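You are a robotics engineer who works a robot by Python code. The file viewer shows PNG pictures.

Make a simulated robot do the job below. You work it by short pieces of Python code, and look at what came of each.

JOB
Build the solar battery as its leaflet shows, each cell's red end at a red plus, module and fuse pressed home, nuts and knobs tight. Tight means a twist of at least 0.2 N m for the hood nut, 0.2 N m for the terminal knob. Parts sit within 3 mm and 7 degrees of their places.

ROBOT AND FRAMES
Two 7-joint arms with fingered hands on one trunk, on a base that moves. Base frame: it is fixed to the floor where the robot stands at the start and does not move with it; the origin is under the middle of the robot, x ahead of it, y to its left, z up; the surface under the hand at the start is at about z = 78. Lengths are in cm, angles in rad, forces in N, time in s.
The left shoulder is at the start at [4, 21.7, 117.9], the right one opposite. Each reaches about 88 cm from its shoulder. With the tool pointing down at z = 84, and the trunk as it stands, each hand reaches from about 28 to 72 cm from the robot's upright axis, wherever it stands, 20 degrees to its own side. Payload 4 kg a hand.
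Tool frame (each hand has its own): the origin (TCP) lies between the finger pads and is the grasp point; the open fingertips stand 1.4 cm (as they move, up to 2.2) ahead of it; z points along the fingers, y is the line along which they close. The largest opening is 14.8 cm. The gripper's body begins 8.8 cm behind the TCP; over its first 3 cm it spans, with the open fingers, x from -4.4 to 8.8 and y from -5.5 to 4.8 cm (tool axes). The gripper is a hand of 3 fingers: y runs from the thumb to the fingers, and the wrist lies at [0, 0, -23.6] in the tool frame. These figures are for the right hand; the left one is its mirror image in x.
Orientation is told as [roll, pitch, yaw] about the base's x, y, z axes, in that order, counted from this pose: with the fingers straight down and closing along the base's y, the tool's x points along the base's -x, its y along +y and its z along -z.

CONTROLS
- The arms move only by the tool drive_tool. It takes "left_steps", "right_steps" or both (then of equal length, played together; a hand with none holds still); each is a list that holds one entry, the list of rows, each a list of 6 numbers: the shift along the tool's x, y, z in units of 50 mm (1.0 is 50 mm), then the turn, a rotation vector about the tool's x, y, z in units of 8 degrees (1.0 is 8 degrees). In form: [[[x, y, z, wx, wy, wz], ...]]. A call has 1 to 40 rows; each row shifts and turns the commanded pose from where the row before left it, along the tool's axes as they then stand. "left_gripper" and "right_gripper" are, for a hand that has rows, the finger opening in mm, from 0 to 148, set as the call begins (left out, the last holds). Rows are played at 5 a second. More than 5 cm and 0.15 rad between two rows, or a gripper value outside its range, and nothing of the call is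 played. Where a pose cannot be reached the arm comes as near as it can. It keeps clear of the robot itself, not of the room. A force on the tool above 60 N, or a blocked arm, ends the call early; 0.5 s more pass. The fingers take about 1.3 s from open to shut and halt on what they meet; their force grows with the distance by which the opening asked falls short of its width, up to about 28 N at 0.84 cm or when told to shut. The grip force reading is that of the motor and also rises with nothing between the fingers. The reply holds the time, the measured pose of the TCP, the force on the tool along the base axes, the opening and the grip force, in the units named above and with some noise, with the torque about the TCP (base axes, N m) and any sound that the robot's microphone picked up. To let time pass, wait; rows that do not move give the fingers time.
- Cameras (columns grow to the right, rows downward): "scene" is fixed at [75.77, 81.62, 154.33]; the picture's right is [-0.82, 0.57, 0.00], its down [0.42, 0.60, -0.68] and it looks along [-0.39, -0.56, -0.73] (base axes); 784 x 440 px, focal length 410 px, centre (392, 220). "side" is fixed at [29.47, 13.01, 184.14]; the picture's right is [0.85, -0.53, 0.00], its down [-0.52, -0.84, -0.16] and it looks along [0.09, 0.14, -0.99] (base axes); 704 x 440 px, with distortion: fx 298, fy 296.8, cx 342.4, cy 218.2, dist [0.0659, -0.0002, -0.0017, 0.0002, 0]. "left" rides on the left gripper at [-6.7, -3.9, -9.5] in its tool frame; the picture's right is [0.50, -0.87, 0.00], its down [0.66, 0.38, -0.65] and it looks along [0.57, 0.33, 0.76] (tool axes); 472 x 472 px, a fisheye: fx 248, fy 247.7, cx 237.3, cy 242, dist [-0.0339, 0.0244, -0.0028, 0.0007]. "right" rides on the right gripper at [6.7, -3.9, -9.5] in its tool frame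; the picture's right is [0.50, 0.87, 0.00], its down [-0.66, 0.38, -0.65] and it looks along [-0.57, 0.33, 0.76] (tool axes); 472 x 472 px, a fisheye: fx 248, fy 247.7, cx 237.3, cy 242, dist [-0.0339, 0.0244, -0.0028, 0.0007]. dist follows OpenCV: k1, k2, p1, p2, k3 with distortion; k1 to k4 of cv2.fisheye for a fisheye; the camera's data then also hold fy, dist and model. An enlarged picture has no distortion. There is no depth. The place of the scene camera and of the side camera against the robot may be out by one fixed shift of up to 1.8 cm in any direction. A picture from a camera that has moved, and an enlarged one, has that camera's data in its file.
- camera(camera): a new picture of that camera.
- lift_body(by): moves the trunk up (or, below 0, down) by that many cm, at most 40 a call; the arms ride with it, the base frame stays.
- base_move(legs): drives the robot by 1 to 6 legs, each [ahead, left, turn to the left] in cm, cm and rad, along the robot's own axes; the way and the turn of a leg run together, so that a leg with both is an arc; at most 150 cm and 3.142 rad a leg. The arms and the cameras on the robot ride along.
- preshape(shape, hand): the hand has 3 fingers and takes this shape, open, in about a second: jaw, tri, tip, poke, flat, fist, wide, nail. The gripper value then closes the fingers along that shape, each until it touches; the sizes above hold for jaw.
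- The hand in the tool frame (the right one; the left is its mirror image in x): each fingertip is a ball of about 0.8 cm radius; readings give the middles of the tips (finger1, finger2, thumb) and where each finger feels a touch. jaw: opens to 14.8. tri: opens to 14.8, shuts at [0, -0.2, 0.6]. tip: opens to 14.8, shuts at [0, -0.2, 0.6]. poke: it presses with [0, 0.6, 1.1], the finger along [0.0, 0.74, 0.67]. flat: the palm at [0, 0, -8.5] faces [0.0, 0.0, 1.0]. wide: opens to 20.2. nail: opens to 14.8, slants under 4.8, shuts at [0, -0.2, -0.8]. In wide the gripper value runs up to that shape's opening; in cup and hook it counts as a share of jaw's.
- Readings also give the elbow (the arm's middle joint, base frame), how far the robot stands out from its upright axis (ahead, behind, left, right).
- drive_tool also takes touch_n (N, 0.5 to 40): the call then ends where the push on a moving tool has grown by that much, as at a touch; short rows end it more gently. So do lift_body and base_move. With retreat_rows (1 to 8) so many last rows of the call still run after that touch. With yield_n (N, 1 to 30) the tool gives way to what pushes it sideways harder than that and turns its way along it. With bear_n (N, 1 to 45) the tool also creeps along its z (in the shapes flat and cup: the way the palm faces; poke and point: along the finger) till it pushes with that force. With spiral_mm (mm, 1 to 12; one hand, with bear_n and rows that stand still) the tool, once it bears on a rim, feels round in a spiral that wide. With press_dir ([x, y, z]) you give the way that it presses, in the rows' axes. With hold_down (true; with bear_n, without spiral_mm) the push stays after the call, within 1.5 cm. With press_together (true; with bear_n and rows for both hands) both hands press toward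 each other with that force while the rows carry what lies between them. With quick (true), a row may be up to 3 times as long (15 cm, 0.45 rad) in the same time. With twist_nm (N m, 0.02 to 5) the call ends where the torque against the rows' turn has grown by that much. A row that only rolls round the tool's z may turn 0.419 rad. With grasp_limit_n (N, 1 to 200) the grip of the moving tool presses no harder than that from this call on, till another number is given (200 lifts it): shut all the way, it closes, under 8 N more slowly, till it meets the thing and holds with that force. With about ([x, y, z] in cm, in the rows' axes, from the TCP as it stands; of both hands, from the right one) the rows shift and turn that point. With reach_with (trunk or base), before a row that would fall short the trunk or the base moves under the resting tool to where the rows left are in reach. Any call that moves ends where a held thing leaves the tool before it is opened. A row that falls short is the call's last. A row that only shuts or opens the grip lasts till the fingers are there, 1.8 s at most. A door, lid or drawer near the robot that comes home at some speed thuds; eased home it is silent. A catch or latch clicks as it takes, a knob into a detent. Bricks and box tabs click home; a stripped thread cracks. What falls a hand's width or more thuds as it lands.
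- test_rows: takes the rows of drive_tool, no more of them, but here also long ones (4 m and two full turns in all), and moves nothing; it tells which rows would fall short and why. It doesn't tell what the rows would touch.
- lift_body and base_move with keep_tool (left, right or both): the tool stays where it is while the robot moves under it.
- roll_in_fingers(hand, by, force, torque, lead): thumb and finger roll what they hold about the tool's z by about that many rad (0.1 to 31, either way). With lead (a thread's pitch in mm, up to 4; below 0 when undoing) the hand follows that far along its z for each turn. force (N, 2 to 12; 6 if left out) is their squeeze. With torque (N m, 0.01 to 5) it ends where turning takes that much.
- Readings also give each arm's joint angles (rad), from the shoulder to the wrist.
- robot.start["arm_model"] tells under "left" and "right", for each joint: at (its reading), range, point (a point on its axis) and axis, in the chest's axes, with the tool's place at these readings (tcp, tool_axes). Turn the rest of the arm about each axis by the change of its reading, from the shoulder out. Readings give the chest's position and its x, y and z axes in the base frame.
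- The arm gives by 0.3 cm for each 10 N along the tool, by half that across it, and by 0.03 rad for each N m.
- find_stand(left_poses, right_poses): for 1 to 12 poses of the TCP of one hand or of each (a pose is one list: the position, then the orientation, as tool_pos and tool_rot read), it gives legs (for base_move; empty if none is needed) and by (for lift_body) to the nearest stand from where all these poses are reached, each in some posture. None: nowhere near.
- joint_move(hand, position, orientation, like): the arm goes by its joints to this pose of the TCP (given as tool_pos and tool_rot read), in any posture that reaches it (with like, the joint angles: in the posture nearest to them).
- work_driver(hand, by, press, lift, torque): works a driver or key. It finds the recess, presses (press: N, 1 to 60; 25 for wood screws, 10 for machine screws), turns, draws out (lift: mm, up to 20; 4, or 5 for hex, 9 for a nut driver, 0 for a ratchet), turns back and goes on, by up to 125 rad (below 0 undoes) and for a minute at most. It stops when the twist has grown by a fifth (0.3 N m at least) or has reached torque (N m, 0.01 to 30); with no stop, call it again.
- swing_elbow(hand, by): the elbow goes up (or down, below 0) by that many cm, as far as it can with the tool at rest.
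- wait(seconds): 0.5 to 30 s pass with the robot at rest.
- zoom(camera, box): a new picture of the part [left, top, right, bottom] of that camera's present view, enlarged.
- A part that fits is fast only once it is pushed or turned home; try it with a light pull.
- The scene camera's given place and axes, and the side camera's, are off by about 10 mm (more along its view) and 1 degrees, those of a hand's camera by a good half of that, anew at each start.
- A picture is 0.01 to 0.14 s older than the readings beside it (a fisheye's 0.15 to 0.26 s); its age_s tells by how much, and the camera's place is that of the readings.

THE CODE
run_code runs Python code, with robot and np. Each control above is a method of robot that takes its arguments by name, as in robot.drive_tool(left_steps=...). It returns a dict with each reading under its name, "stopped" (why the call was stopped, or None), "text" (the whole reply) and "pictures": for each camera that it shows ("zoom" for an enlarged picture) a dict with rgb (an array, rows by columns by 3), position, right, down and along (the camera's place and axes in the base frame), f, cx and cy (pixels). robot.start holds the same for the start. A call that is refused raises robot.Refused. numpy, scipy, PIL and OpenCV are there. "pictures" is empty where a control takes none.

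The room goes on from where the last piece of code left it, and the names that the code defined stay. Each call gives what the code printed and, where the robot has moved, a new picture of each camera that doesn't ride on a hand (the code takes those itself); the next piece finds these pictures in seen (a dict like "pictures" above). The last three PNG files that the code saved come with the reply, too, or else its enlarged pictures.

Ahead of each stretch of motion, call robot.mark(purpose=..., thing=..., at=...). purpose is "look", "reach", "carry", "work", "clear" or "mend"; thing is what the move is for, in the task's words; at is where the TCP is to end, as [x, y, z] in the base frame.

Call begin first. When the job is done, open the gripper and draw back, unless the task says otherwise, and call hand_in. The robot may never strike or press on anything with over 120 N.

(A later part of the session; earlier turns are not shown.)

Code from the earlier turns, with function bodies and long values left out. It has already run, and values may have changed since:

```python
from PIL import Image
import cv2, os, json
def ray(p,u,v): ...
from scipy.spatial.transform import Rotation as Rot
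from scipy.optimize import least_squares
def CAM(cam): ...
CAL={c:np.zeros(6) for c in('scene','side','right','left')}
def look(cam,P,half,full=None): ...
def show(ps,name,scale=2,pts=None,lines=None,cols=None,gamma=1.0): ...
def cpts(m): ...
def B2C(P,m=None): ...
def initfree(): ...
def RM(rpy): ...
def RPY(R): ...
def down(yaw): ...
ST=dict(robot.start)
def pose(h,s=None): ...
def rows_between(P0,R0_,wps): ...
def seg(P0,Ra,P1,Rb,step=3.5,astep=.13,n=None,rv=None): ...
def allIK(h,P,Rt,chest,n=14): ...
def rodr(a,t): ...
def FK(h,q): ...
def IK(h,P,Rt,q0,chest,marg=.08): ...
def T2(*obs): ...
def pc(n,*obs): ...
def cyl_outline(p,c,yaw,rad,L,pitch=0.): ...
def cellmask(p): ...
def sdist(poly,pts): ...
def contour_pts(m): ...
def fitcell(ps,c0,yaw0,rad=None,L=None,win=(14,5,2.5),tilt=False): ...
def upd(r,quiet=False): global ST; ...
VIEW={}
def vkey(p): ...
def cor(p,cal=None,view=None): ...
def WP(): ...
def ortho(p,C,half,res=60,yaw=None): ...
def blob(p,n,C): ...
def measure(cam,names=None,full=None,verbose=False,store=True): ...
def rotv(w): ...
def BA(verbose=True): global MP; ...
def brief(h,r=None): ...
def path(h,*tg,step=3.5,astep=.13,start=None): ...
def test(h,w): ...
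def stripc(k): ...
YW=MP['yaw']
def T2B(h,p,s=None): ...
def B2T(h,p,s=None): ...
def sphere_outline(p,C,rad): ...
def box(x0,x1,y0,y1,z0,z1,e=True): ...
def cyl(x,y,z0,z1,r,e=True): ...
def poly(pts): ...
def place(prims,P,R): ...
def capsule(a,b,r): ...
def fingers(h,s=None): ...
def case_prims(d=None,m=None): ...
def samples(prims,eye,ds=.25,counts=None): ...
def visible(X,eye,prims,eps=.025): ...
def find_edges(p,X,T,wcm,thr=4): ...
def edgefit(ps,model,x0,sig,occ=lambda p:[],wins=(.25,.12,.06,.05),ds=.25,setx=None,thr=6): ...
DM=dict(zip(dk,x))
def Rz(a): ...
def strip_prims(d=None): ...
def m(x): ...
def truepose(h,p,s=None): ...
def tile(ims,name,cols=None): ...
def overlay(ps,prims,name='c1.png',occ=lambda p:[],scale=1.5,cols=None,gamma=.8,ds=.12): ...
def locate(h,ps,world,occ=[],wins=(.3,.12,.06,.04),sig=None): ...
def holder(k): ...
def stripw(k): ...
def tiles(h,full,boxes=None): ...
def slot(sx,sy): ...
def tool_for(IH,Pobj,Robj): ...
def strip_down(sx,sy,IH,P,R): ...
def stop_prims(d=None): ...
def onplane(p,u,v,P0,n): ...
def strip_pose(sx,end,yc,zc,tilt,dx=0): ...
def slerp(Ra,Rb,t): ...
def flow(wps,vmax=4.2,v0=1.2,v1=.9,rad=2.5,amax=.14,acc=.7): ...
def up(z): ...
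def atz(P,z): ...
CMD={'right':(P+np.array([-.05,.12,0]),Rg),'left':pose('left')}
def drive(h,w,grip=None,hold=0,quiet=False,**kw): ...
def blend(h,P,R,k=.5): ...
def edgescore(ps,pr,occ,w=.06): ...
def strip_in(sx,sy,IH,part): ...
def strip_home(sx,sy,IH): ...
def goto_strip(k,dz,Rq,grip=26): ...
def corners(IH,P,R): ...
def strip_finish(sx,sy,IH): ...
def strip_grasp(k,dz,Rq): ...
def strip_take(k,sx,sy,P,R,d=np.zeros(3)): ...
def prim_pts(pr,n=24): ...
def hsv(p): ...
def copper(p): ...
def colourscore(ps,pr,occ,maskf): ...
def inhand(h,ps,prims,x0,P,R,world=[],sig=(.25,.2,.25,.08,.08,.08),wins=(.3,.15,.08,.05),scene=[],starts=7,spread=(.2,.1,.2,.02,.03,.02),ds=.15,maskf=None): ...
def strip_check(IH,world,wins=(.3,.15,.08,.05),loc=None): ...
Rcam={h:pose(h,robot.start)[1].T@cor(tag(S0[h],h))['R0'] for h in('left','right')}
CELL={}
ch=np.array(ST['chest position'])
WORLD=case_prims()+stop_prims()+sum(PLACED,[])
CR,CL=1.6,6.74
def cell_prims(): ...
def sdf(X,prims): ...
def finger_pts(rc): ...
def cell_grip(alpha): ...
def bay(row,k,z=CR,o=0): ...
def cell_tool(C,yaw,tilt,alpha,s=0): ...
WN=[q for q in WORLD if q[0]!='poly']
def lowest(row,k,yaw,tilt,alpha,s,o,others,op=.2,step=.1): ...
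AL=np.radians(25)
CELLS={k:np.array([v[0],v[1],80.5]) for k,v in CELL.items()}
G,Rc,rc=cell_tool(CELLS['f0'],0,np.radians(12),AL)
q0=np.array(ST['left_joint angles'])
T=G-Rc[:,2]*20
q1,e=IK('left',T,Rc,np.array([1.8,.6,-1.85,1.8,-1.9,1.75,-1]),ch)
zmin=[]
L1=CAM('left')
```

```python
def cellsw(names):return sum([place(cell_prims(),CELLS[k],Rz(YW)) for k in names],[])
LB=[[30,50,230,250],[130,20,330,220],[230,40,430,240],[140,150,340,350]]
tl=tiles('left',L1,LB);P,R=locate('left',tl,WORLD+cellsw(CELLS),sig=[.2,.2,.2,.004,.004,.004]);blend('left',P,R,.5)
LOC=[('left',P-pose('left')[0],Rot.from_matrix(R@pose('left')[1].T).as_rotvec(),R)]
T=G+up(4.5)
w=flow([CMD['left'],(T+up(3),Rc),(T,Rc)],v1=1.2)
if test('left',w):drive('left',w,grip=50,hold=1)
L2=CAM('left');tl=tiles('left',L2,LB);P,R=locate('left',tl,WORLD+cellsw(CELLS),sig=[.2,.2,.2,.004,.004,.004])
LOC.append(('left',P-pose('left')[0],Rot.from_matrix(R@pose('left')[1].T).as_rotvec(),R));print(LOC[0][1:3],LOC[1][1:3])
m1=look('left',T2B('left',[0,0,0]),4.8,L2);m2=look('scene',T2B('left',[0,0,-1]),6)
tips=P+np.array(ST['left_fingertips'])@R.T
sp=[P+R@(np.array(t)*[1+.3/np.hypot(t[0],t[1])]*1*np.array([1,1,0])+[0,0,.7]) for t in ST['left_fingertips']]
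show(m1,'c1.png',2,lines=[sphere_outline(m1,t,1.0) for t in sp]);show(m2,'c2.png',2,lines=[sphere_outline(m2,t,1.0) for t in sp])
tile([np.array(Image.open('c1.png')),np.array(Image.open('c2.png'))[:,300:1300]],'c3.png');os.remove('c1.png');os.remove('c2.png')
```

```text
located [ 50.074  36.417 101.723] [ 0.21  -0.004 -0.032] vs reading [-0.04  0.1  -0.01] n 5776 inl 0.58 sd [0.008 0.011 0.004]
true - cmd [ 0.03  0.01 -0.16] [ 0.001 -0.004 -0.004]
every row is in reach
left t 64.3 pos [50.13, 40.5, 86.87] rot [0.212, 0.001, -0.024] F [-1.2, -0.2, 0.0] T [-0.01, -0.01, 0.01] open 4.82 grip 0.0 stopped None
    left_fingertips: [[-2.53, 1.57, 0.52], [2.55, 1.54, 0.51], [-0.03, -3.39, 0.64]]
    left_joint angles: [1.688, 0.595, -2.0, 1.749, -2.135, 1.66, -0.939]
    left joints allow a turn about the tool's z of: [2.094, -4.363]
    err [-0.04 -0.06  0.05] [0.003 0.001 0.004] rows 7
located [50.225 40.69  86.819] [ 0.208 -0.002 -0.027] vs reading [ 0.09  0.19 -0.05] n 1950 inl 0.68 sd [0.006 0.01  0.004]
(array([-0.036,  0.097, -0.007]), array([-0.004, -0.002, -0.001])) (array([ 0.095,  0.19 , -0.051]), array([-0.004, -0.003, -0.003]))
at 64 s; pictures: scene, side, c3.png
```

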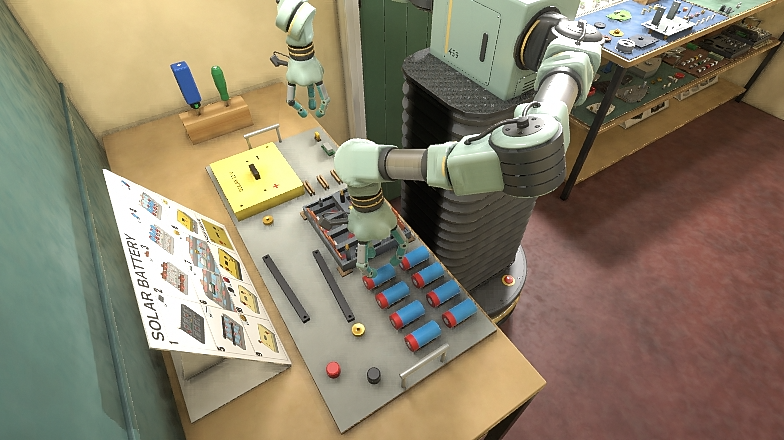

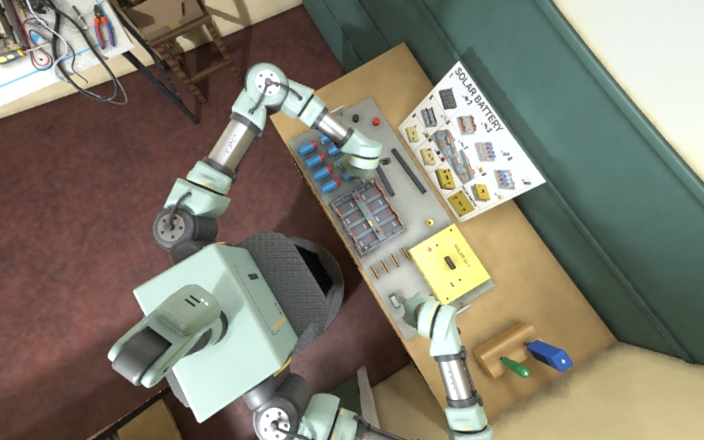

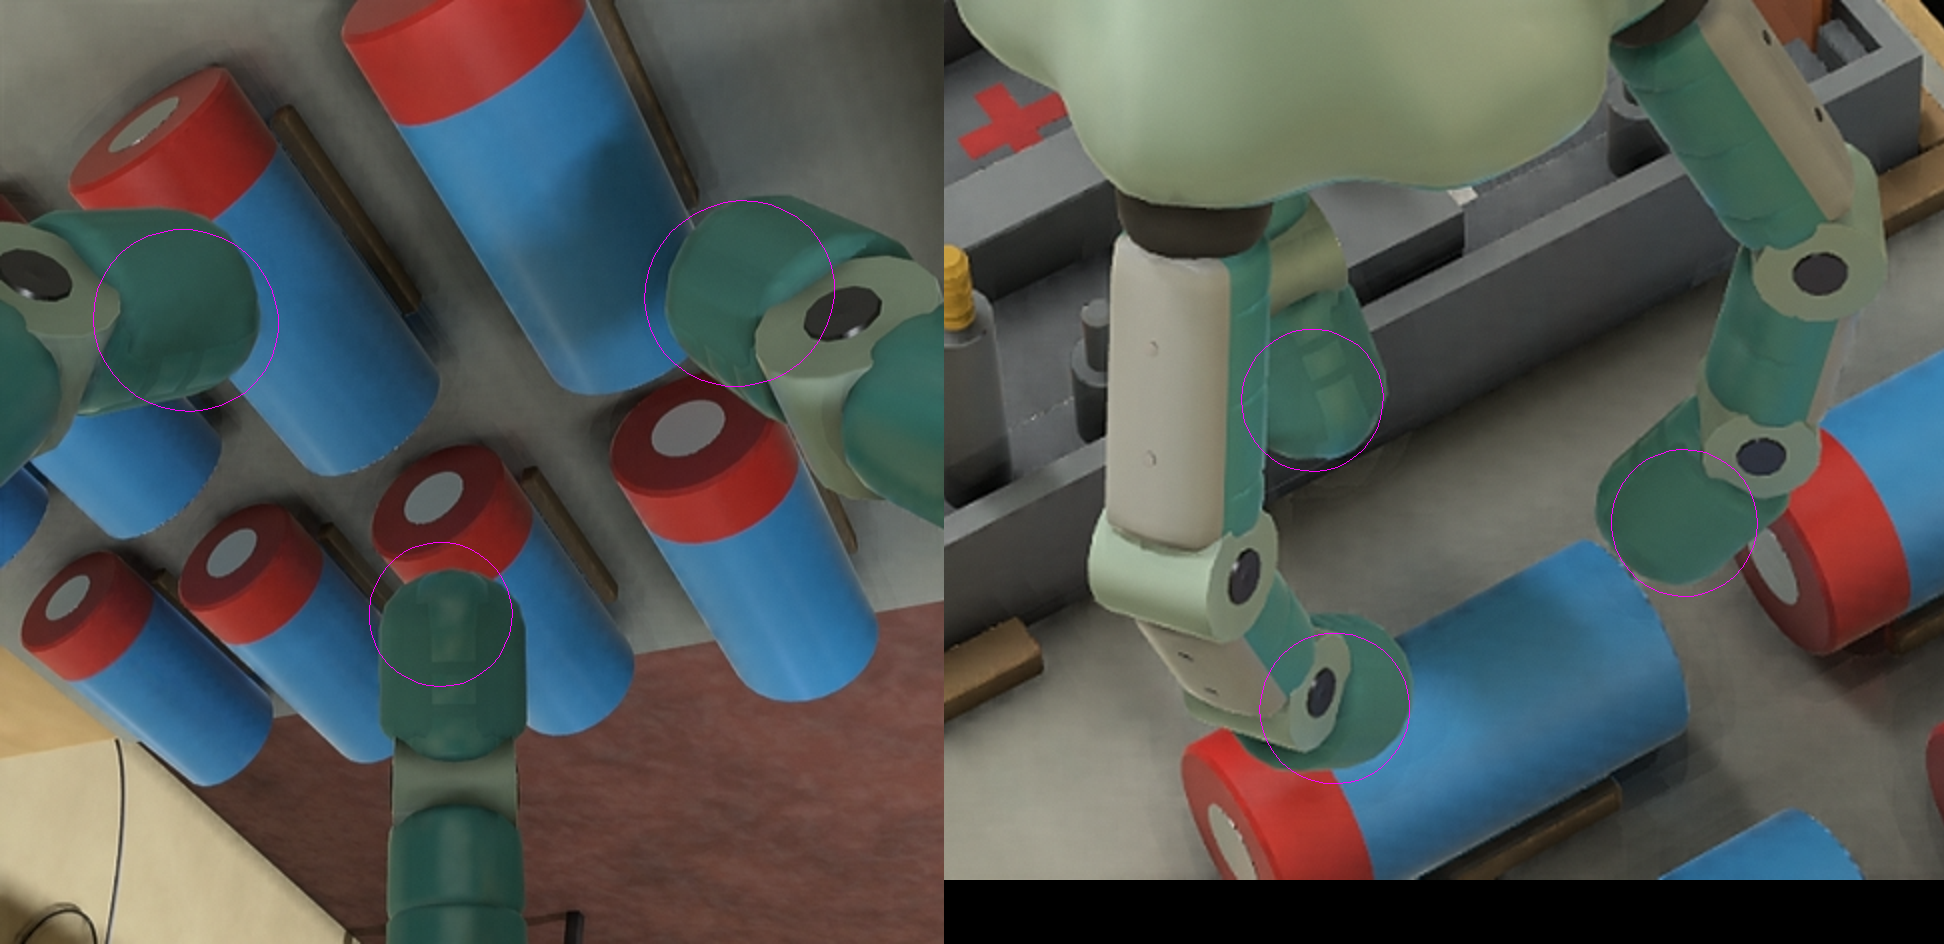

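```python
sil={0:([(185,212),(215,222),(240,250),(256,285),(258,330),(248,358),(225,385)],[(1335,614),(1370,620),(1398,645),(1410,685),(1405,725),(1385,750),(1350,768)]),
2:([(745,196),(720,203),(695,225),(675,260),(666,297),(672,335),(692,365)],[(1386,385),(1380,420),(1360,447),(1325,459),(1290,455)]),
1:([(381,635),(392,605),(415,580),(452,570),(490,580),(514,605),(525,638)],[(1615,465),(1598,497),(1598,525),(1615,555),(1645,578),(1680,586),(1715,572)])}
SS=[]
for i,(A,B) in sil.items():
    rays=[ray(cor(m1),u/2,v/2) for u,v in A]+[ray(cor(m2),(u-644)/2,v/2) for u,v in B]
    s=least_squares(lambda x:[np.linalg.norm(np.cross(x[:3]-o,d))-x[3] for o,d in rays]+[2*(x[3]-1.03)],list(sp[i])+[1])
    SS.append(R.T@(s.x[:3]-P));print(i,SS[-1],s.x[3].round(3),np.abs(s.fun).max().round(3),ST['left_fingertips'][i])
c=np.mean(SS,0);print(c,[np.linalg.norm((x-c)[:2]).round(2) for x in SS])
```

```text
0 [-3.023  1.795  0.335] 1.11 0.208 [-2.53, 1.57, 0.52]
2 [ 0.105 -3.928  0.72 ] 1.043 0.049 [-0.03, -3.39, 0.64]
1 [2.816 1.61  0.312] 1.026 0.183 [2.55, 1.54, 0.51]
[-0.034 -0.174  0.456] [np.float64(3.58), np.float64(3.76), np.float64(3.36)]
at 64 s; pictures: none, as the robot has not moved
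```

```python
r=upd(robot.wait(seconds=.5),True);brief('left')
L2=CAM('left');tl=tiles('left',L2,LB);P,R=locate('left',tl,WORLD+cellsw(CELLS),sig=[.2,.2,.2,.004,.004,.004])
m1b=look('left',T2B('left',[0,0,0]),4.8,L2);m2b=look('scene',T2B('left',[0,0,-1]),6)
sp=[P+R@(np.array(t)*[1+.3/np.hypot(t[0],t[1])]*1*np.array([1,1,0])+[0,0,.7]) for t in ST['left_fingertips']]
show(m1b,'c1.png',2,lines=[sphere_outline(m1b,t,1.0) for t in sp]);show(m2b,'c2.png',2,lines=[sphere_outline(m2b,t,1.0) for t in sp])
tile([np.array(Image.open('c1.png')),np.array(Image.open('c2.png'))[:,300:1300]],'c3.png');os.remove('c1.png');os.remove('c2.png')
```

```text
left t 64.8 pos [50.12, 40.49, 86.88] rot [0.212, 0.001, -0.024] F [-0.1, -0.1, -0.8] T [0.01, -0.02, 0.01] open 4.89 grip 0.0 stopped None
    left_mean force: [-0.21, -0.06, -0.07]
    left_fingertips: [[-2.88, 1.7, 0.61], [2.83, 1.7, 0.61], [-0.04, -3.3, 0.66]]
    left_joint angles: [1.688, 0.595, -2.0, 1.749, -2.135, 1.66, -0.939]
located [50.214 40.677 86.817] [ 0.208 -0.002 -0.027] vs reading [ 0.09  0.19 -0.06] n 1966 inl 0.68 sd [0.006 0.01  0.003]
at 65 s; pictures: scene, side, c3.png
```

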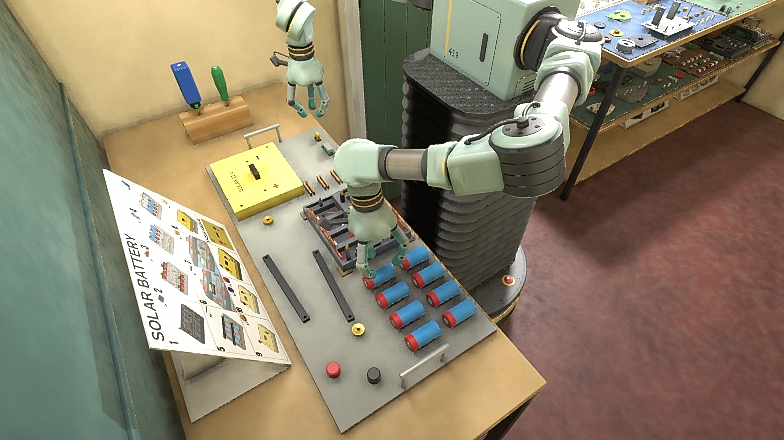

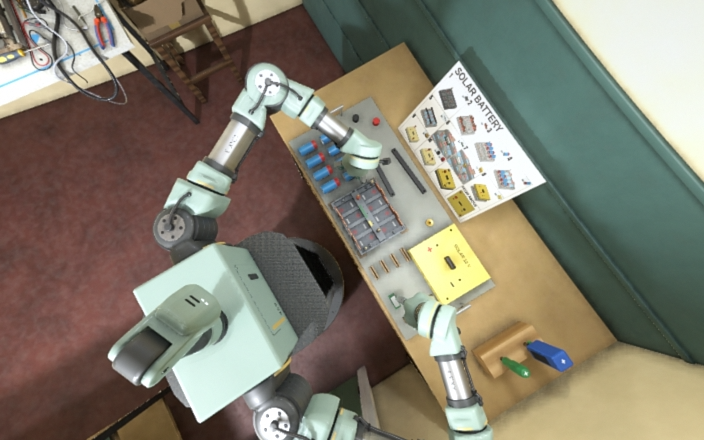

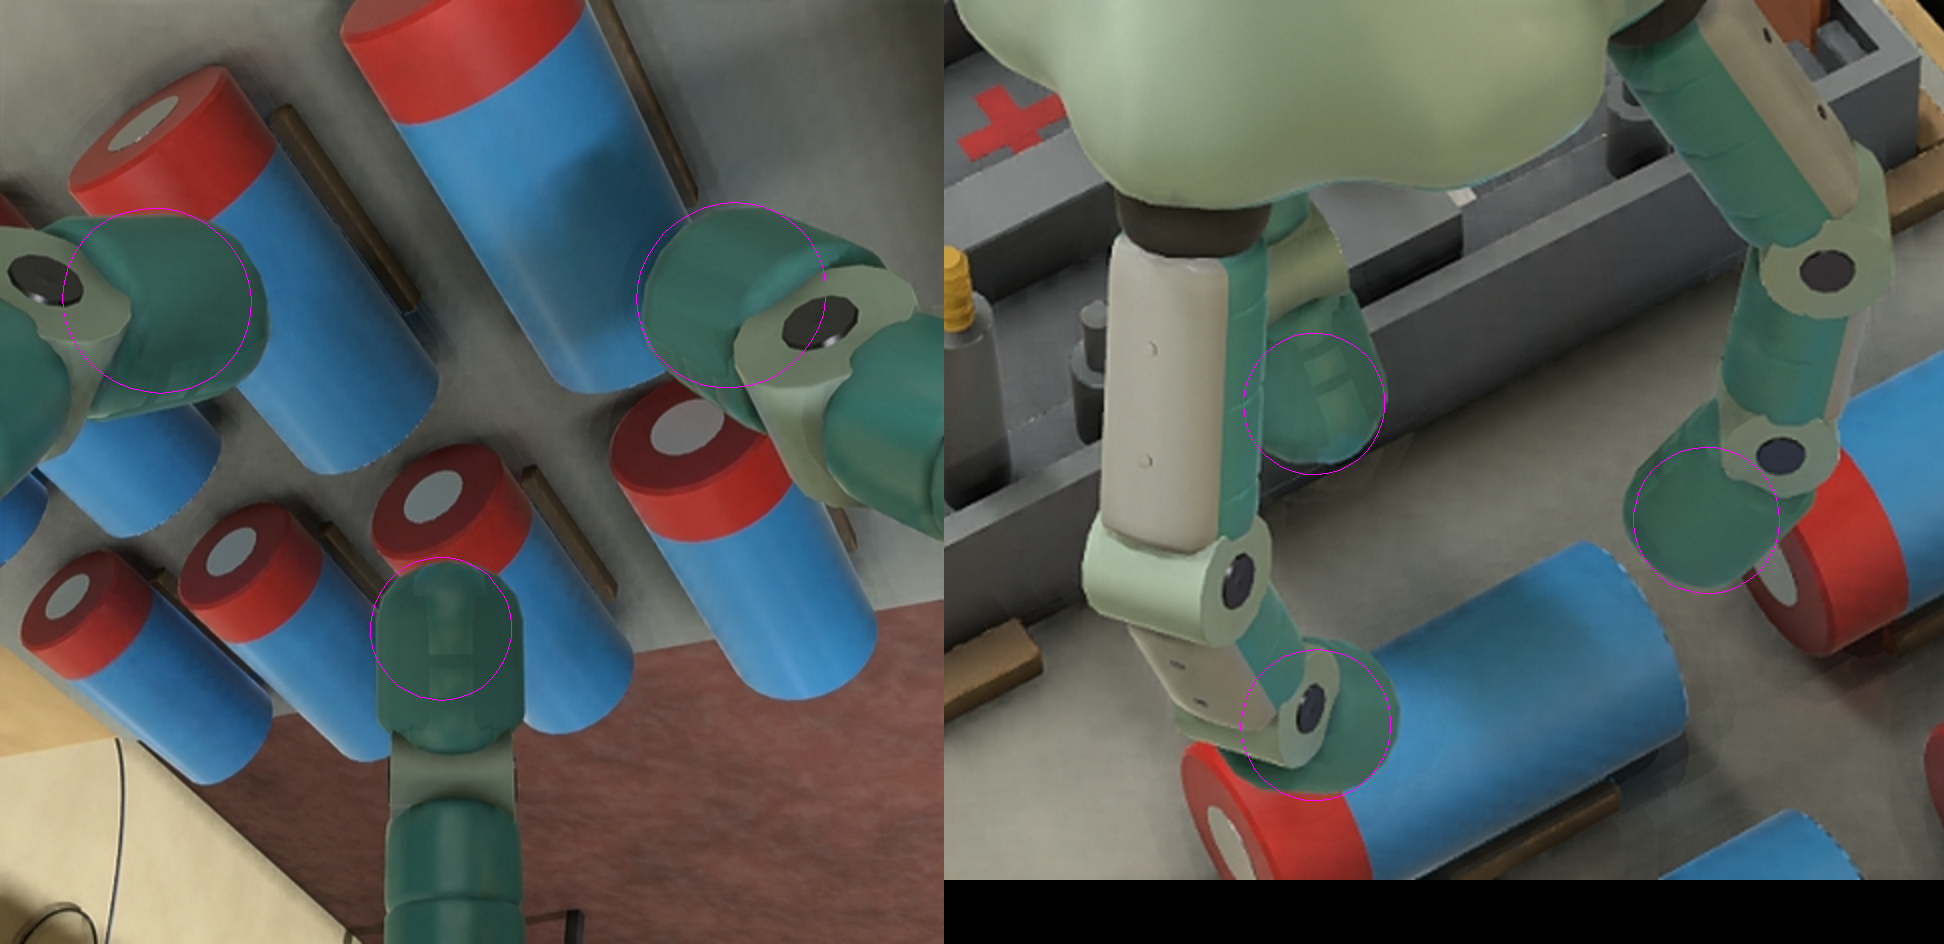

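```python
sil={0:([(195,217),(228,226),(252,255),(266,290),(268,330),(258,362),(238,390)],[(1325,638),(1360,646),(1386,672),(1398,710),(1392,750),(1370,778),(1335,793)]),
2:([(725,208),(700,217),(672,238),(652,272),(644,305),(648,340),(668,370)],[(1388,390),(1381,425),(1361,451),(1326,463),(1290,459)]),
1:([(377,628),(388,598),(412,572),(450,561),(487,572),(512,598),(523,632)],[(1642,468),(1625,500),(1626,530),(1643,560),(1672,582),(1708,589),(1740,576)])}
SS=[]
for i,(A,B) in sil.items():
    rays=[ray(cor(m1b),u/2,v/2) for u,v in A]+[ray(cor(m2b),(u-644)/2,v/2) for u,v in B]
    s=least_squares(lambda x:[np.linalg.norm(np.cross(x[:3]-o,d))-x[3] for o,d in rays]+[2*(x[3]-1.03)],list(sp[i])+[1])
    SS.append(R.T@(s.x[:3]-P));print(i,SS[-1],s.x[3].round(3),np.abs(s.fun).max().round(3),ST['left_fingertips'][i])
c=np.mean(SS,0);print(c,[np.linalg.norm((x-c)[:2]).round(2) for x in SS])
d=np.array([*np.mean(ST['left_fingertips'],0)[:2],.68])-c;print('shift',d)
CAL['left']=CAL['left']+np.r_[Rcam['left'].T@d,0,0,0]+np.r_[0,0,0,VIEW[L2['vk']][3:]*.8]
P,R=locate('left',tl,WORLD+cellsw(CELLS));blend('left',P,R,.6)
w=flow([CMD['left'],(G,Rc)],v0=1.5,v1=.6)
drive('left',w,hold=1)
def cell_look(h,world,c,R0=None,fit=True,half=5.5):
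    Lf=CAM(h);tl=tiles(h,Lf,LB);P,R=pose(h)
    return Lf,tl
L3=CAM('left');tl=tiles('left',L3,LB);P,R=locate('left',tl,WORLD+cellsw(CELLS));print('cell in tool',R.T@(CELLS['f0']-P),cell_grip(AL))
overlay([tl[3],look('scene',P,6)],WORLD+cellsw(CELLS),occ=lambda p:fingers('left'))
```

```text
0 [-2.97   1.749  0.7  ] 1.037 0.072 [-2.88, 1.7, 0.61]
2 [ 0.029 -3.671  0.565] 1.036 0.032 [-0.04, -3.3, 0.66]
1 [3.095 1.744 0.589] 1.03 0.057 [2.83, 1.7, 0.61]
[ 0.051 -0.059  0.618] [np.float64(3.52), np.float64(3.61), np.float64(3.54)]
shift [-0.081  0.093  0.062]
located [50.095 40.584 86.896] [ 0.211  0.001 -0.025] vs reading [-0.02  0.09  0.02] n 1967 inl 0.68 sd [0.006 0.01  0.003]
true - cmd [-0.07  0.02  0.08] [0.002 0.001 0.004]
left t 66.1 pos [50.05, 40.6, 82.31] rot [0.212, 0.002, -0.024] F [0.6, -0.6, -0.3] T [0.0, -0.02, -0.01] open 4.89 grip 0.0 stopped None
    left_fingertips: [[-2.88, 1.7, 0.61], [2.83, 1.7, 0.61], [-0.04, -3.3, 0.66]]
    left_joint angles: [1.593, 0.581, -2.014, 1.707, -2.182, 1.59, -0.899]
    left joints allow a turn about the tool's z of: [2.269, -4.363]
    err [-0.12  0.04 -0.01] [0.003 0.002 0.004] rows 4
located [49.981 40.628 82.24 ] [ 0.212  0.002 -0.024] vs reading [-0.07  0.03 -0.07] n 1052 inl 0.74 sd [0.007 0.009 0.005]
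cell in tool [-0.188 -0.78   1.611] (array([ 0.   , -0.731,  1.703]), np.float64(2.924353126171591))
at 66 s; pictures: scene, side, c1.png
```

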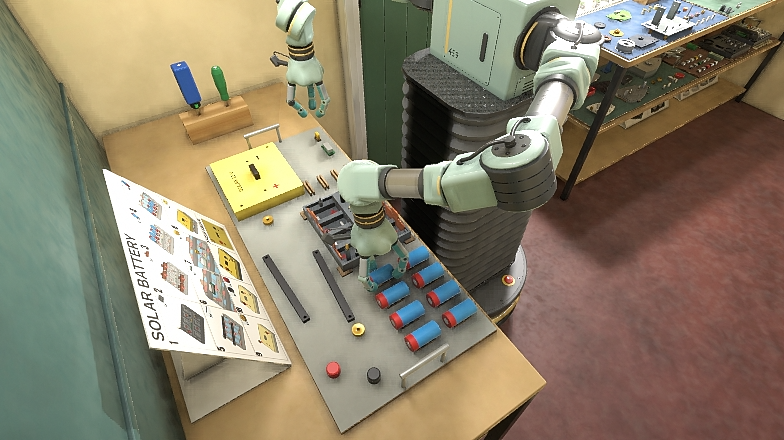

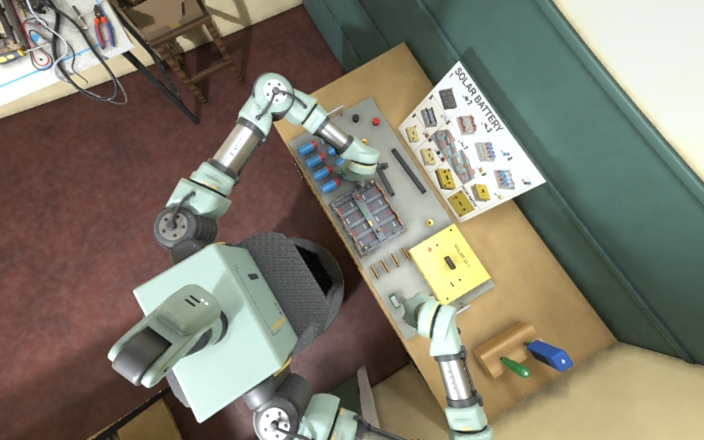

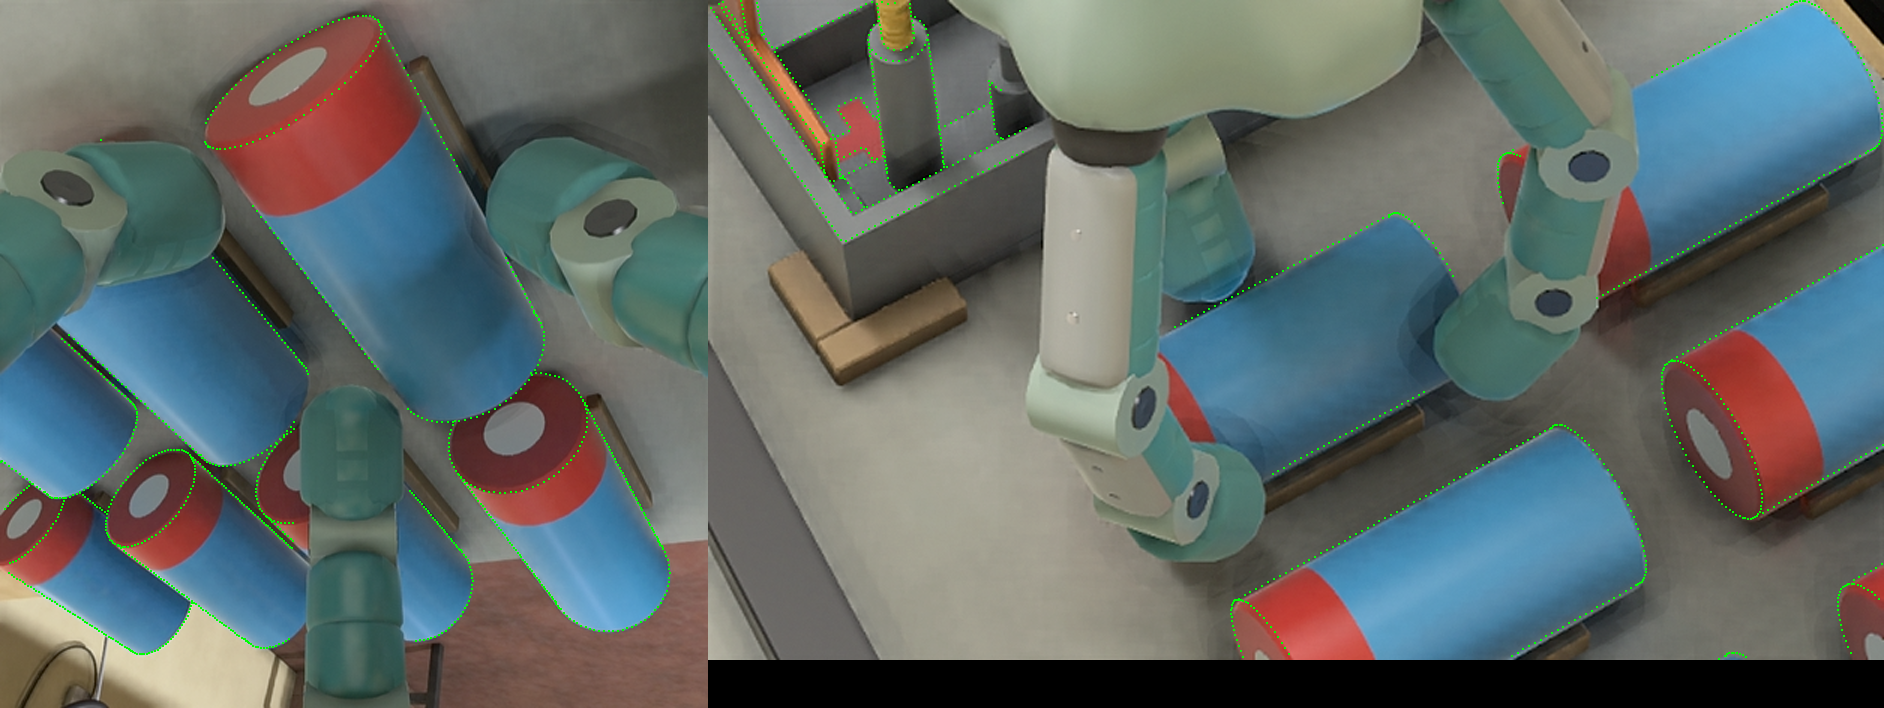

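```python
blend('left',P,R,.9)
drive('left',[CMD['left'],(G,Rc)],grip=0,hold=6,grasp_limit_n=8)
def cell_fit(h,IH,P,R,world,cams=('scene',),half=5.3,starts=3,pics=False):
    Lf=CAM(h);c=P+R@IH[0];j1=look(h,c,half,Lf);sc=[look(k,c,6.5) for k in cams]
    IH,pr=inhand(h,[j1],cell_prims(),IH,P,R,world,scene=sc,maskf=cellmask,starts=starts,sig=(.25,.25,.25,.001,.06,.06),spread=(.15,.1,.15,0,.02,.02))
    ax=Rz(-YW)@R@IH[1][:,0];ax*=np.sign(ax[0]);print('cell in case',B2C(P+R@IH[0]).round(2),'yaw %.1f pitch %.1f'%(np.degrees(ax[1]),np.degrees(ax[2])))
    overlay([j1]+sc[:1],pr+world,occ=lambda p:fingers(h));return IH
def loc(h,world,held=[],boxes=None):
    f=CAM(h);tl=tiles(h,f,boxes or (LB if h=='left' else None));P,R=pose(h)
    return locate(h,tl,world,occ=place(held[0],P+R@held[1][0],R@held[1][1]) if held else [])
rest=[k for k in CELLS if k!='f0']
IH=(R.T@(CELLS['f0']-G),Rc.T@Rz(YW))
P,R=loc('left',WORLD+cellsw(rest),(cell_prims(),IH));IH=cell_fit('left',IH,P,R,WORLD+cellsw(rest))
```

```text
true - cmd [-0.18  0.07 -0.08] [0.003 0.002 0.004]
left t 68.1 pos [50.24, 40.78, 82.61] rot [0.213, -0.007, -0.031] F [0.3, 6.4, 4.9] T [0.12, -0.04, 0.0] open 1.85 grip 5.0 stopped None
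    left_mean force: [0.02, 2.63, 2.75]
    left_fingertips: [[-0.77, 0.95, 0.74], [0.76, 0.89, 0.81], [0.07, -3.15, 0.68]]
    left_touch: [[-0.79, 0.42, 1.34], [0.84, 0.41, 1.33], [-0.01, -2.5, 1.01]]
    left_joint angles: [1.599, 0.583, -2.014, 1.709, -2.185, 1.588, -0.904]
    left joints allow a turn about the tool's z of: [2.269, -4.363]
    err [0.07 0.22 0.29] [ 0.003 -0.007 -0.003] rows 7
located [50.226 40.783 82.539] [ 0.211 -0.007 -0.032] vs reading [-0.01  0.   -0.07] n 895 inl 0.74 sd [0.008 0.01  0.005]
in hand [ 0.035 -1.039  1.917] deg [ 0.    1.32 -0.36] n 222 scores [1.63, 1.46, 1.45, 1.33, 1.31, 0.98] sd [0.007 0.006 0.011] [0.06 0.17 0.12]
cell in case [ 3.42 16.48  1.09] yaw 0.4 pitch -0.8
at 68 s; pictures: scene, side, c1.png
```

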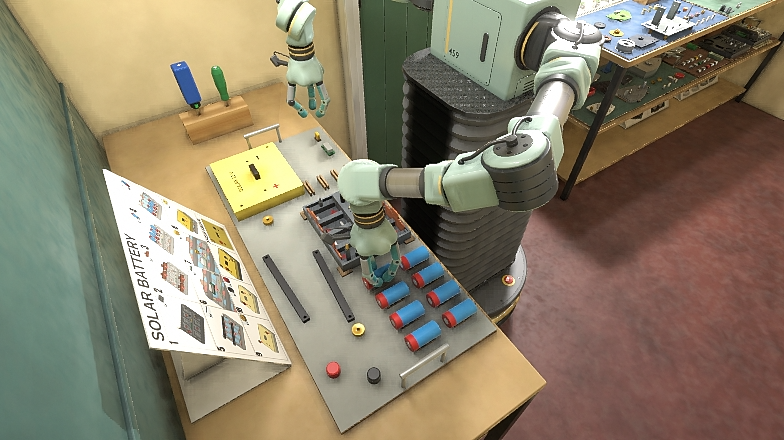

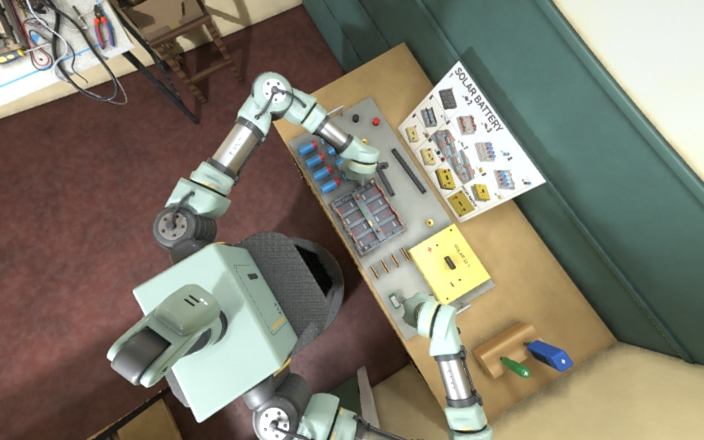

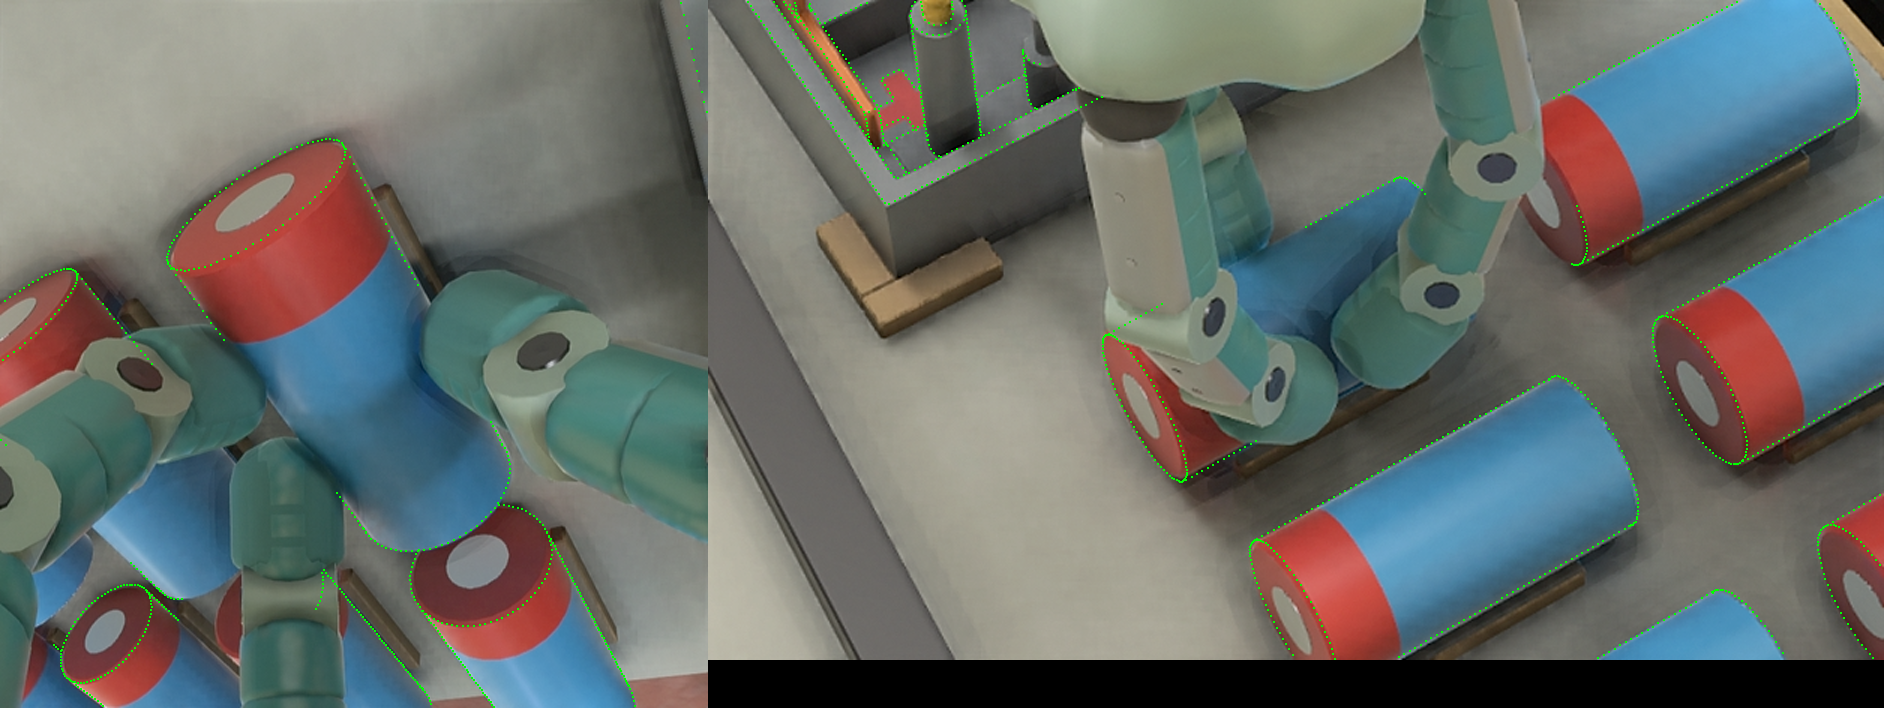

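```python
robot.mark(purpose='carry',thing='cell',at=list(map(float,cell_tool(bay('f',2),0,np.radians(12),AL)[0])))
C,Q=CMD['left']
drive('left',[(C,Q),(C,Q),(C+[0,.15,.25],Q),(C+[0,.2,.6],Q),(C+[0,.2,1.2],Q)],hold=2)
P,R=loc('left',WORLD+cellsw(rest),(cell_prims(),IH));IH=cell_fit('left',IH,P,R,WORLD+cellsw(rest))
```

```text
left t 69.9 pos [50.31, 40.7, 83.6] rot [0.204, 0.0, -0.029] F [-1.1, 0.3, 0.9] T [-0.05, 0.04, 0.03] open 0.89 grip 0.0 stopped stopped in row 6 (left hand): the held thing left the tool; the commanded pose is now the measured one
    left_mean force: [0.12, 0.77, 0.84]
    left_fingertips: [[-0.66, 0.27, 0.55], [0.6, 0.19, 0.7], [-0.02, -1.9, 0.65]]
    left_touch: [-, -, [-0.03, -1.95, 1.44]]
    left_joint angles: [1.62, 0.592, -2.009, 1.716, -2.164, 1.599, -0.923]
    left joints allow a turn about the tool's z of: [2.094, -4.363]
    stopped in row 6 (left hand): the held thing left the tool; the commanded pose is now the measured one
    err [ 0.14 -0.06  0.08] [-0.005  0.    -0.001] rows 6
located [50.119 40.739 83.465] [ 0.203  0.002 -0.029] vs reading [-0.19  0.04 -0.14] n 1005 inl 0.75 sd [0.007 0.011 0.005]
in hand [-0.263 -1.025  1.614] deg [-0.    2.88 -0.06] n 88 scores [0.77, 0.76, 0.73, 0.72, 0.63, 0.62] sd [0.009 0.014 0.02 ] [0.06 0.36 0.26]
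cell in case [ 3.6  16.37  2.32] yaw 1.2 pitch -4.1
at 70 s; pictures: scene, side, c1.png
```

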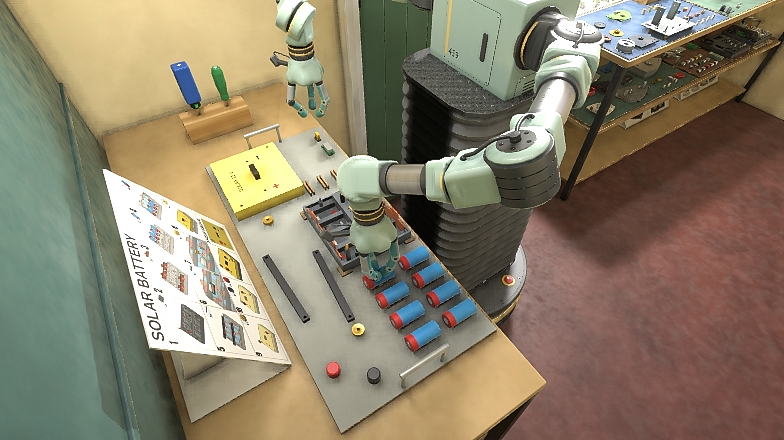

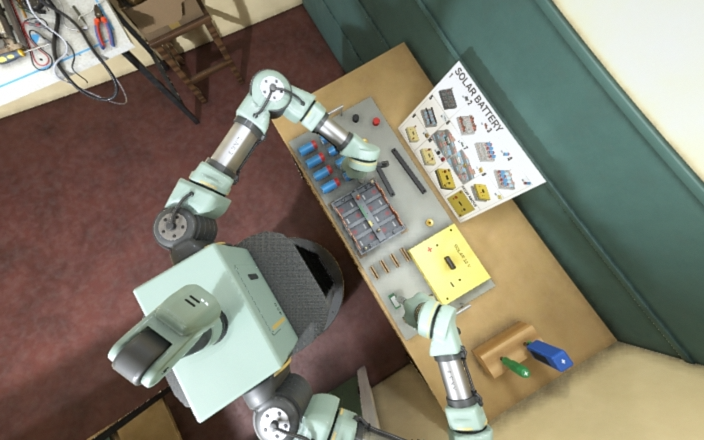

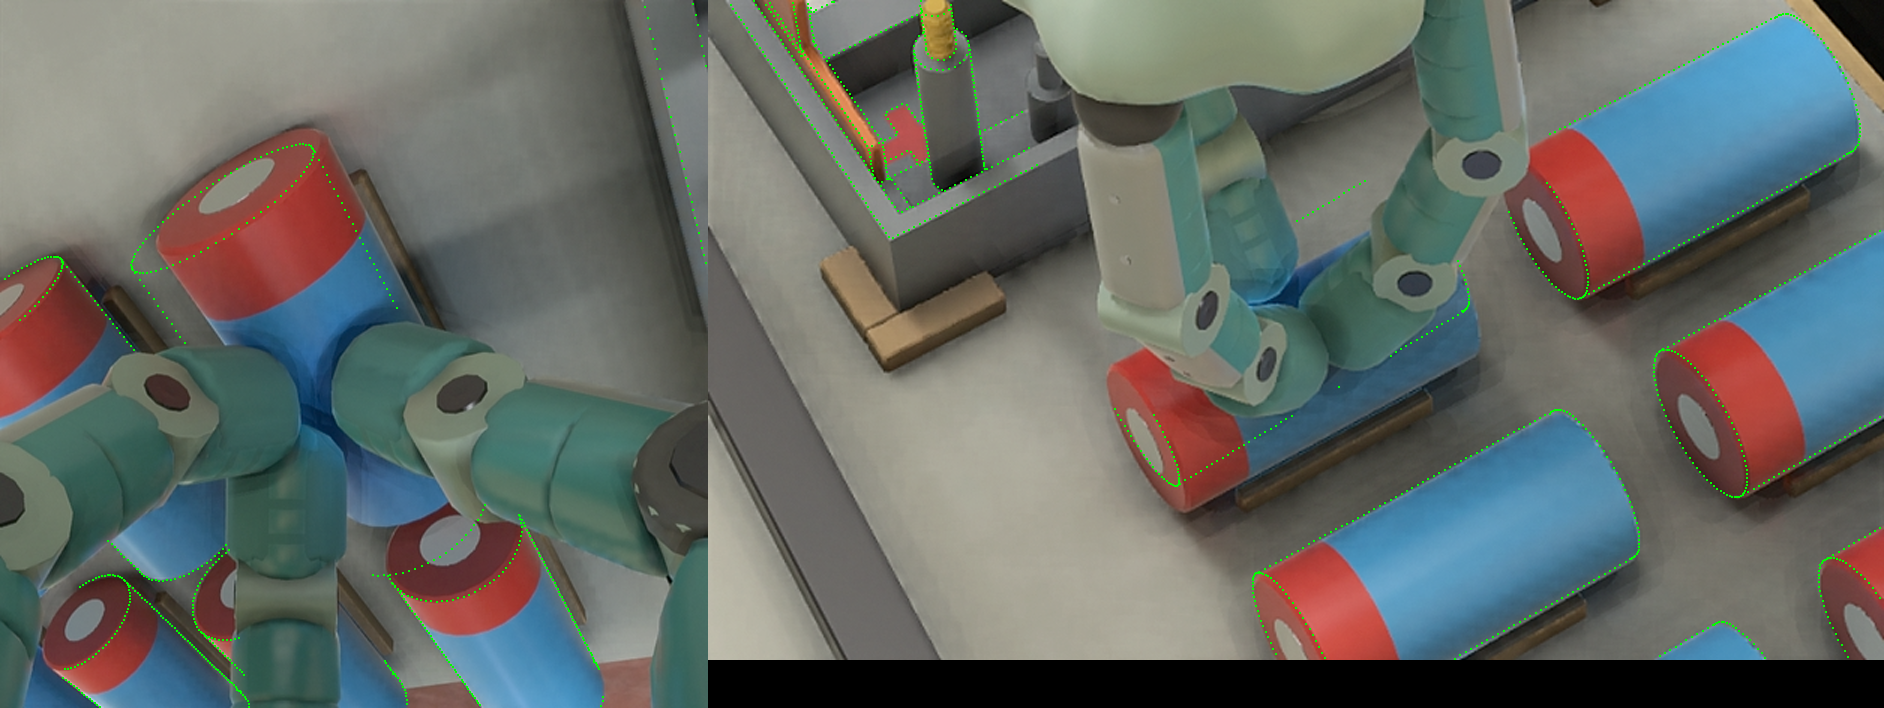

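```python
def finger_pts3(cs):
    out=[]
    for x,y in cs:
        rc=np.hypot(x,y);u=np.array([x,y,0])/rc;z=np.array([0,0,1.]);u0=u
        B=np.array([3.9,-8.9]);T=np.array([rc,.68]);d=np.linalg.norm(T-B);L1,L2=5.75,4.8
        aa=(L1*L1-L2*L2+d*d)/(2*d);hh=np.sqrt(max(L1*L1-aa*aa,0));e=(T-B)/d;J=B+aa*e+hh*np.array([e[1],-e[0]])
        out+=[u*q[0]+z*q[1] for q in list(np.linspace(T,J,11))+list(np.linspace(J,B,4))[1:]]
    return np.array(out)
FR_=.82
def cell_tool(C,yaw,tilt=0,pitch=0,s=0,a=1.65,h=0.):
    """tilt>0 raises the fingers, pitch leans the hand towards the case's +x, s shifts the pinch along the case's x"""
    R=Rz(YW)@rotv([0,pitch,0])@down(yaw)@rotv([-tilt,0,0]);return C+Rz(YW)@[s,0,0]-R@[0,-a,.68+h],R
def lowest(row,k,yaw,tilt,pitch,s,o,others,a=1.65,h=.1,step=.1,ret=.25,info=False):
    C=bay(row,k,0,o);W=[q for q in WN if sdf(np.array([C+up(3)]),[q])[0][0]<7.5]+sum([place(cell_prims(),bay(*b),Rz(YW)) for b in others],[])
    z0=CR if abs(o)<.08 else max(CR,DM['rh']+np.sqrt(CR**2-(1.683-abs(o))**2))
    P,R=cell_tool(C,yaw,tilt,pitch,s,a,h);y=2.38-a;y2=y+ret;x=max(1.,1.73*y-.45)
    X=np.vstack([finger_pts3([(x,y),(-x,y),(0,-a-2.38)]),finger_pts3([(1.73*y2,y2),(-1.73*y2,y2)])])@R.T+P
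    zs=z0+np.arange(0,3,step)[::-1];d,who=sdf(np.vstack([X+up(z) for z in zs]),W);D=d.reshape(len(zs),-1);d=D.min(1)-FR_
    bad=np.where(d<0)[0]
    if info and len(bad):j=D[bad[0]].argmin();print('  limit at',B2C(X[j]+up(zs[bad[0]])).round(1),'by',B2C(W[who.reshape(len(zs),-1)[bad[0],j]][1]).round(1))
    return round(float((zs[bad[0]]+step if len(bad) else z0)-CR),2)
r_=np.radians
for nm,k,oth in(('f2',2,[]),('f2',2,[('f',1)]),('f2',2,[('f',1),('f',3)])):
    for yaw in(0,np.pi):print(nm,oth,round(yaw),[lowest('f',k,yaw,r_(t),0,0,0,oth) for t in(-8,0,8)])
for k,row in((0,'f'),(3,'f'),(3,'n')):
  sg=1 if row=='f' else -1
  for yaw in(0,np.pi):
    res=[]
    for a in(1.65,1.45):
      for t in(0,8):
        for ph in(-12,0,12):
            for s in(0,-.7,-1.,-1.35):
                for o in(0,-.3,-.6):
                    res.append((lowest(row,k,yaw,r_(t),sg*r_(ph),sg*s,o*(1 if k==0 else -1),[],a),abs(t)+abs(ph),a,t,ph,s,o))
    res.sort();print(row,k,round(yaw),[r[:1]+r[2:] for r in res[:5]],'plain',[r[:1]+r[2:] for r in res if r[1]==0][:3])
```

```text
f2 [] 0 [1.1, 0.7, 1.0]
f2 [] 3 [2.9, 2.4, 1.7]
f2 [('f', 1)] 0 [1.7, 1.3, 1.0]
f2 [('f', 1)] 3 [2.9, 2.4, 1.7]
f2 [('f', 1), ('f', 3)] 0 [1.7, 1.3, 1.3]
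f2 [('f', 1), ('f', 3)] 3 [2.9, 2.4, 1.7]
f 0 0 [(2.7, 1.65, 8, -12, -1.35, -0.6), (2.83, 1.65, 8, -12, -1.35, -0.3), (2.9, 1.45, 8, -12, -1.35, 0), (2.9, 1.65, 8, -12, -1.35, 0), (2.9, 1.65, 8, -12, -1.0, 0)] plain [(3.0, 1.45, 0, 0, -1.35, 0), (3.0, 1.45, 0, 0, -1.0, 0), (3.0, 1.45, 0, 0, -0.7, 0)]
f 0 3 [(1.5, 1.45, 8, 12, -1.35, -0.6), (1.5, 1.65, 8, 12, -1.35, -0.6), (1.6, 1.45, 8, 12, -1.35, 0), (1.6, 1.65, 8, 12, -1.35, 0), (1.73, 1.45, 8, 12, -1.35, -0.3)] plain [(2.13, 1.65, 0, 0, -1.35, -0.3), (2.2, 1.65, 0, 0, -1.35, -0.6), (2.2, 1.65, 0, 0, -1.35, 0)]
f 3 0 [(1.5, 1.45, 8, 12, -1.35, -0.6), (1.5, 1.65, 8, 12, -1.35, -0.6), (1.6, 1.45, 8, 12, -1.35, 0), (1.6, 1.65, 8, 12, -1.35, 0), (1.73, 1.65, 0, 12, -1.35, -0.3)] plain [(2.13, 1.65, 0, 0, -1.35, -0.3), (2.2, 1.65, 0, 0, -1.35, -0.6), (2.2, 1.65, 0, 0, -1.35, 0)]
f 3 3 [(1.2, 1.45, 8, -12, 0, -0.6), (1.3, 1.45, 8, 0, 0, -0.6), (1.4, 1.45, 8, 12, 0, -0.6), (1.5, 1.65, 8, 12, 0, -0.6), (1.53, 1.45, 8, 12, 0, -0.3)] plain [(1.7, 1.45, 0, 0, 0, -0.6), (1.93, 1.45, 0, 0, 0, -0.3), (2.0, 1.45, 0, 0, 0, 0)]
n 3 0 [(1.5, 1.45, 8, 12, -1.35, -0.6), (1.5, 1.65, 8, 12, -1.35, -0.6), (1.6, 1.45, 8, 12, -1.35, 0), (1.6, 1.65, 8, 12, -1.35, 0), (1.73, 1.45, 8, 12, -1.35, -0.3)] plain [(2.13, 1.65, 0, 0, -1.35, -0.3), (2.2, 1.65, 0, 0, -1.35, -0.6), (2.2, 1.65, 0, 0, -1.35, 0)]
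n 3 3 [(2.7, 1.65, 8, -12, -1.35, -0.6), (2.83, 1.65, 8, -12, -1.35, -0.3), (2.9, 1.45, 8, -12, -1.35, 0), (2.9, 1.65, 8, -12, -1.35, 0), (2.9, 1.65, 8, -12, -1.0, 0)] plain [(3.0, 1.45, 0, 0, -1.35, 0), (3.0, 1.45, 0, 0, -1.0, 0), (3.0, 1.45, 0, 0, -0.7, 0)]
at 70 s; pictures: none, as the robot has not moved
```

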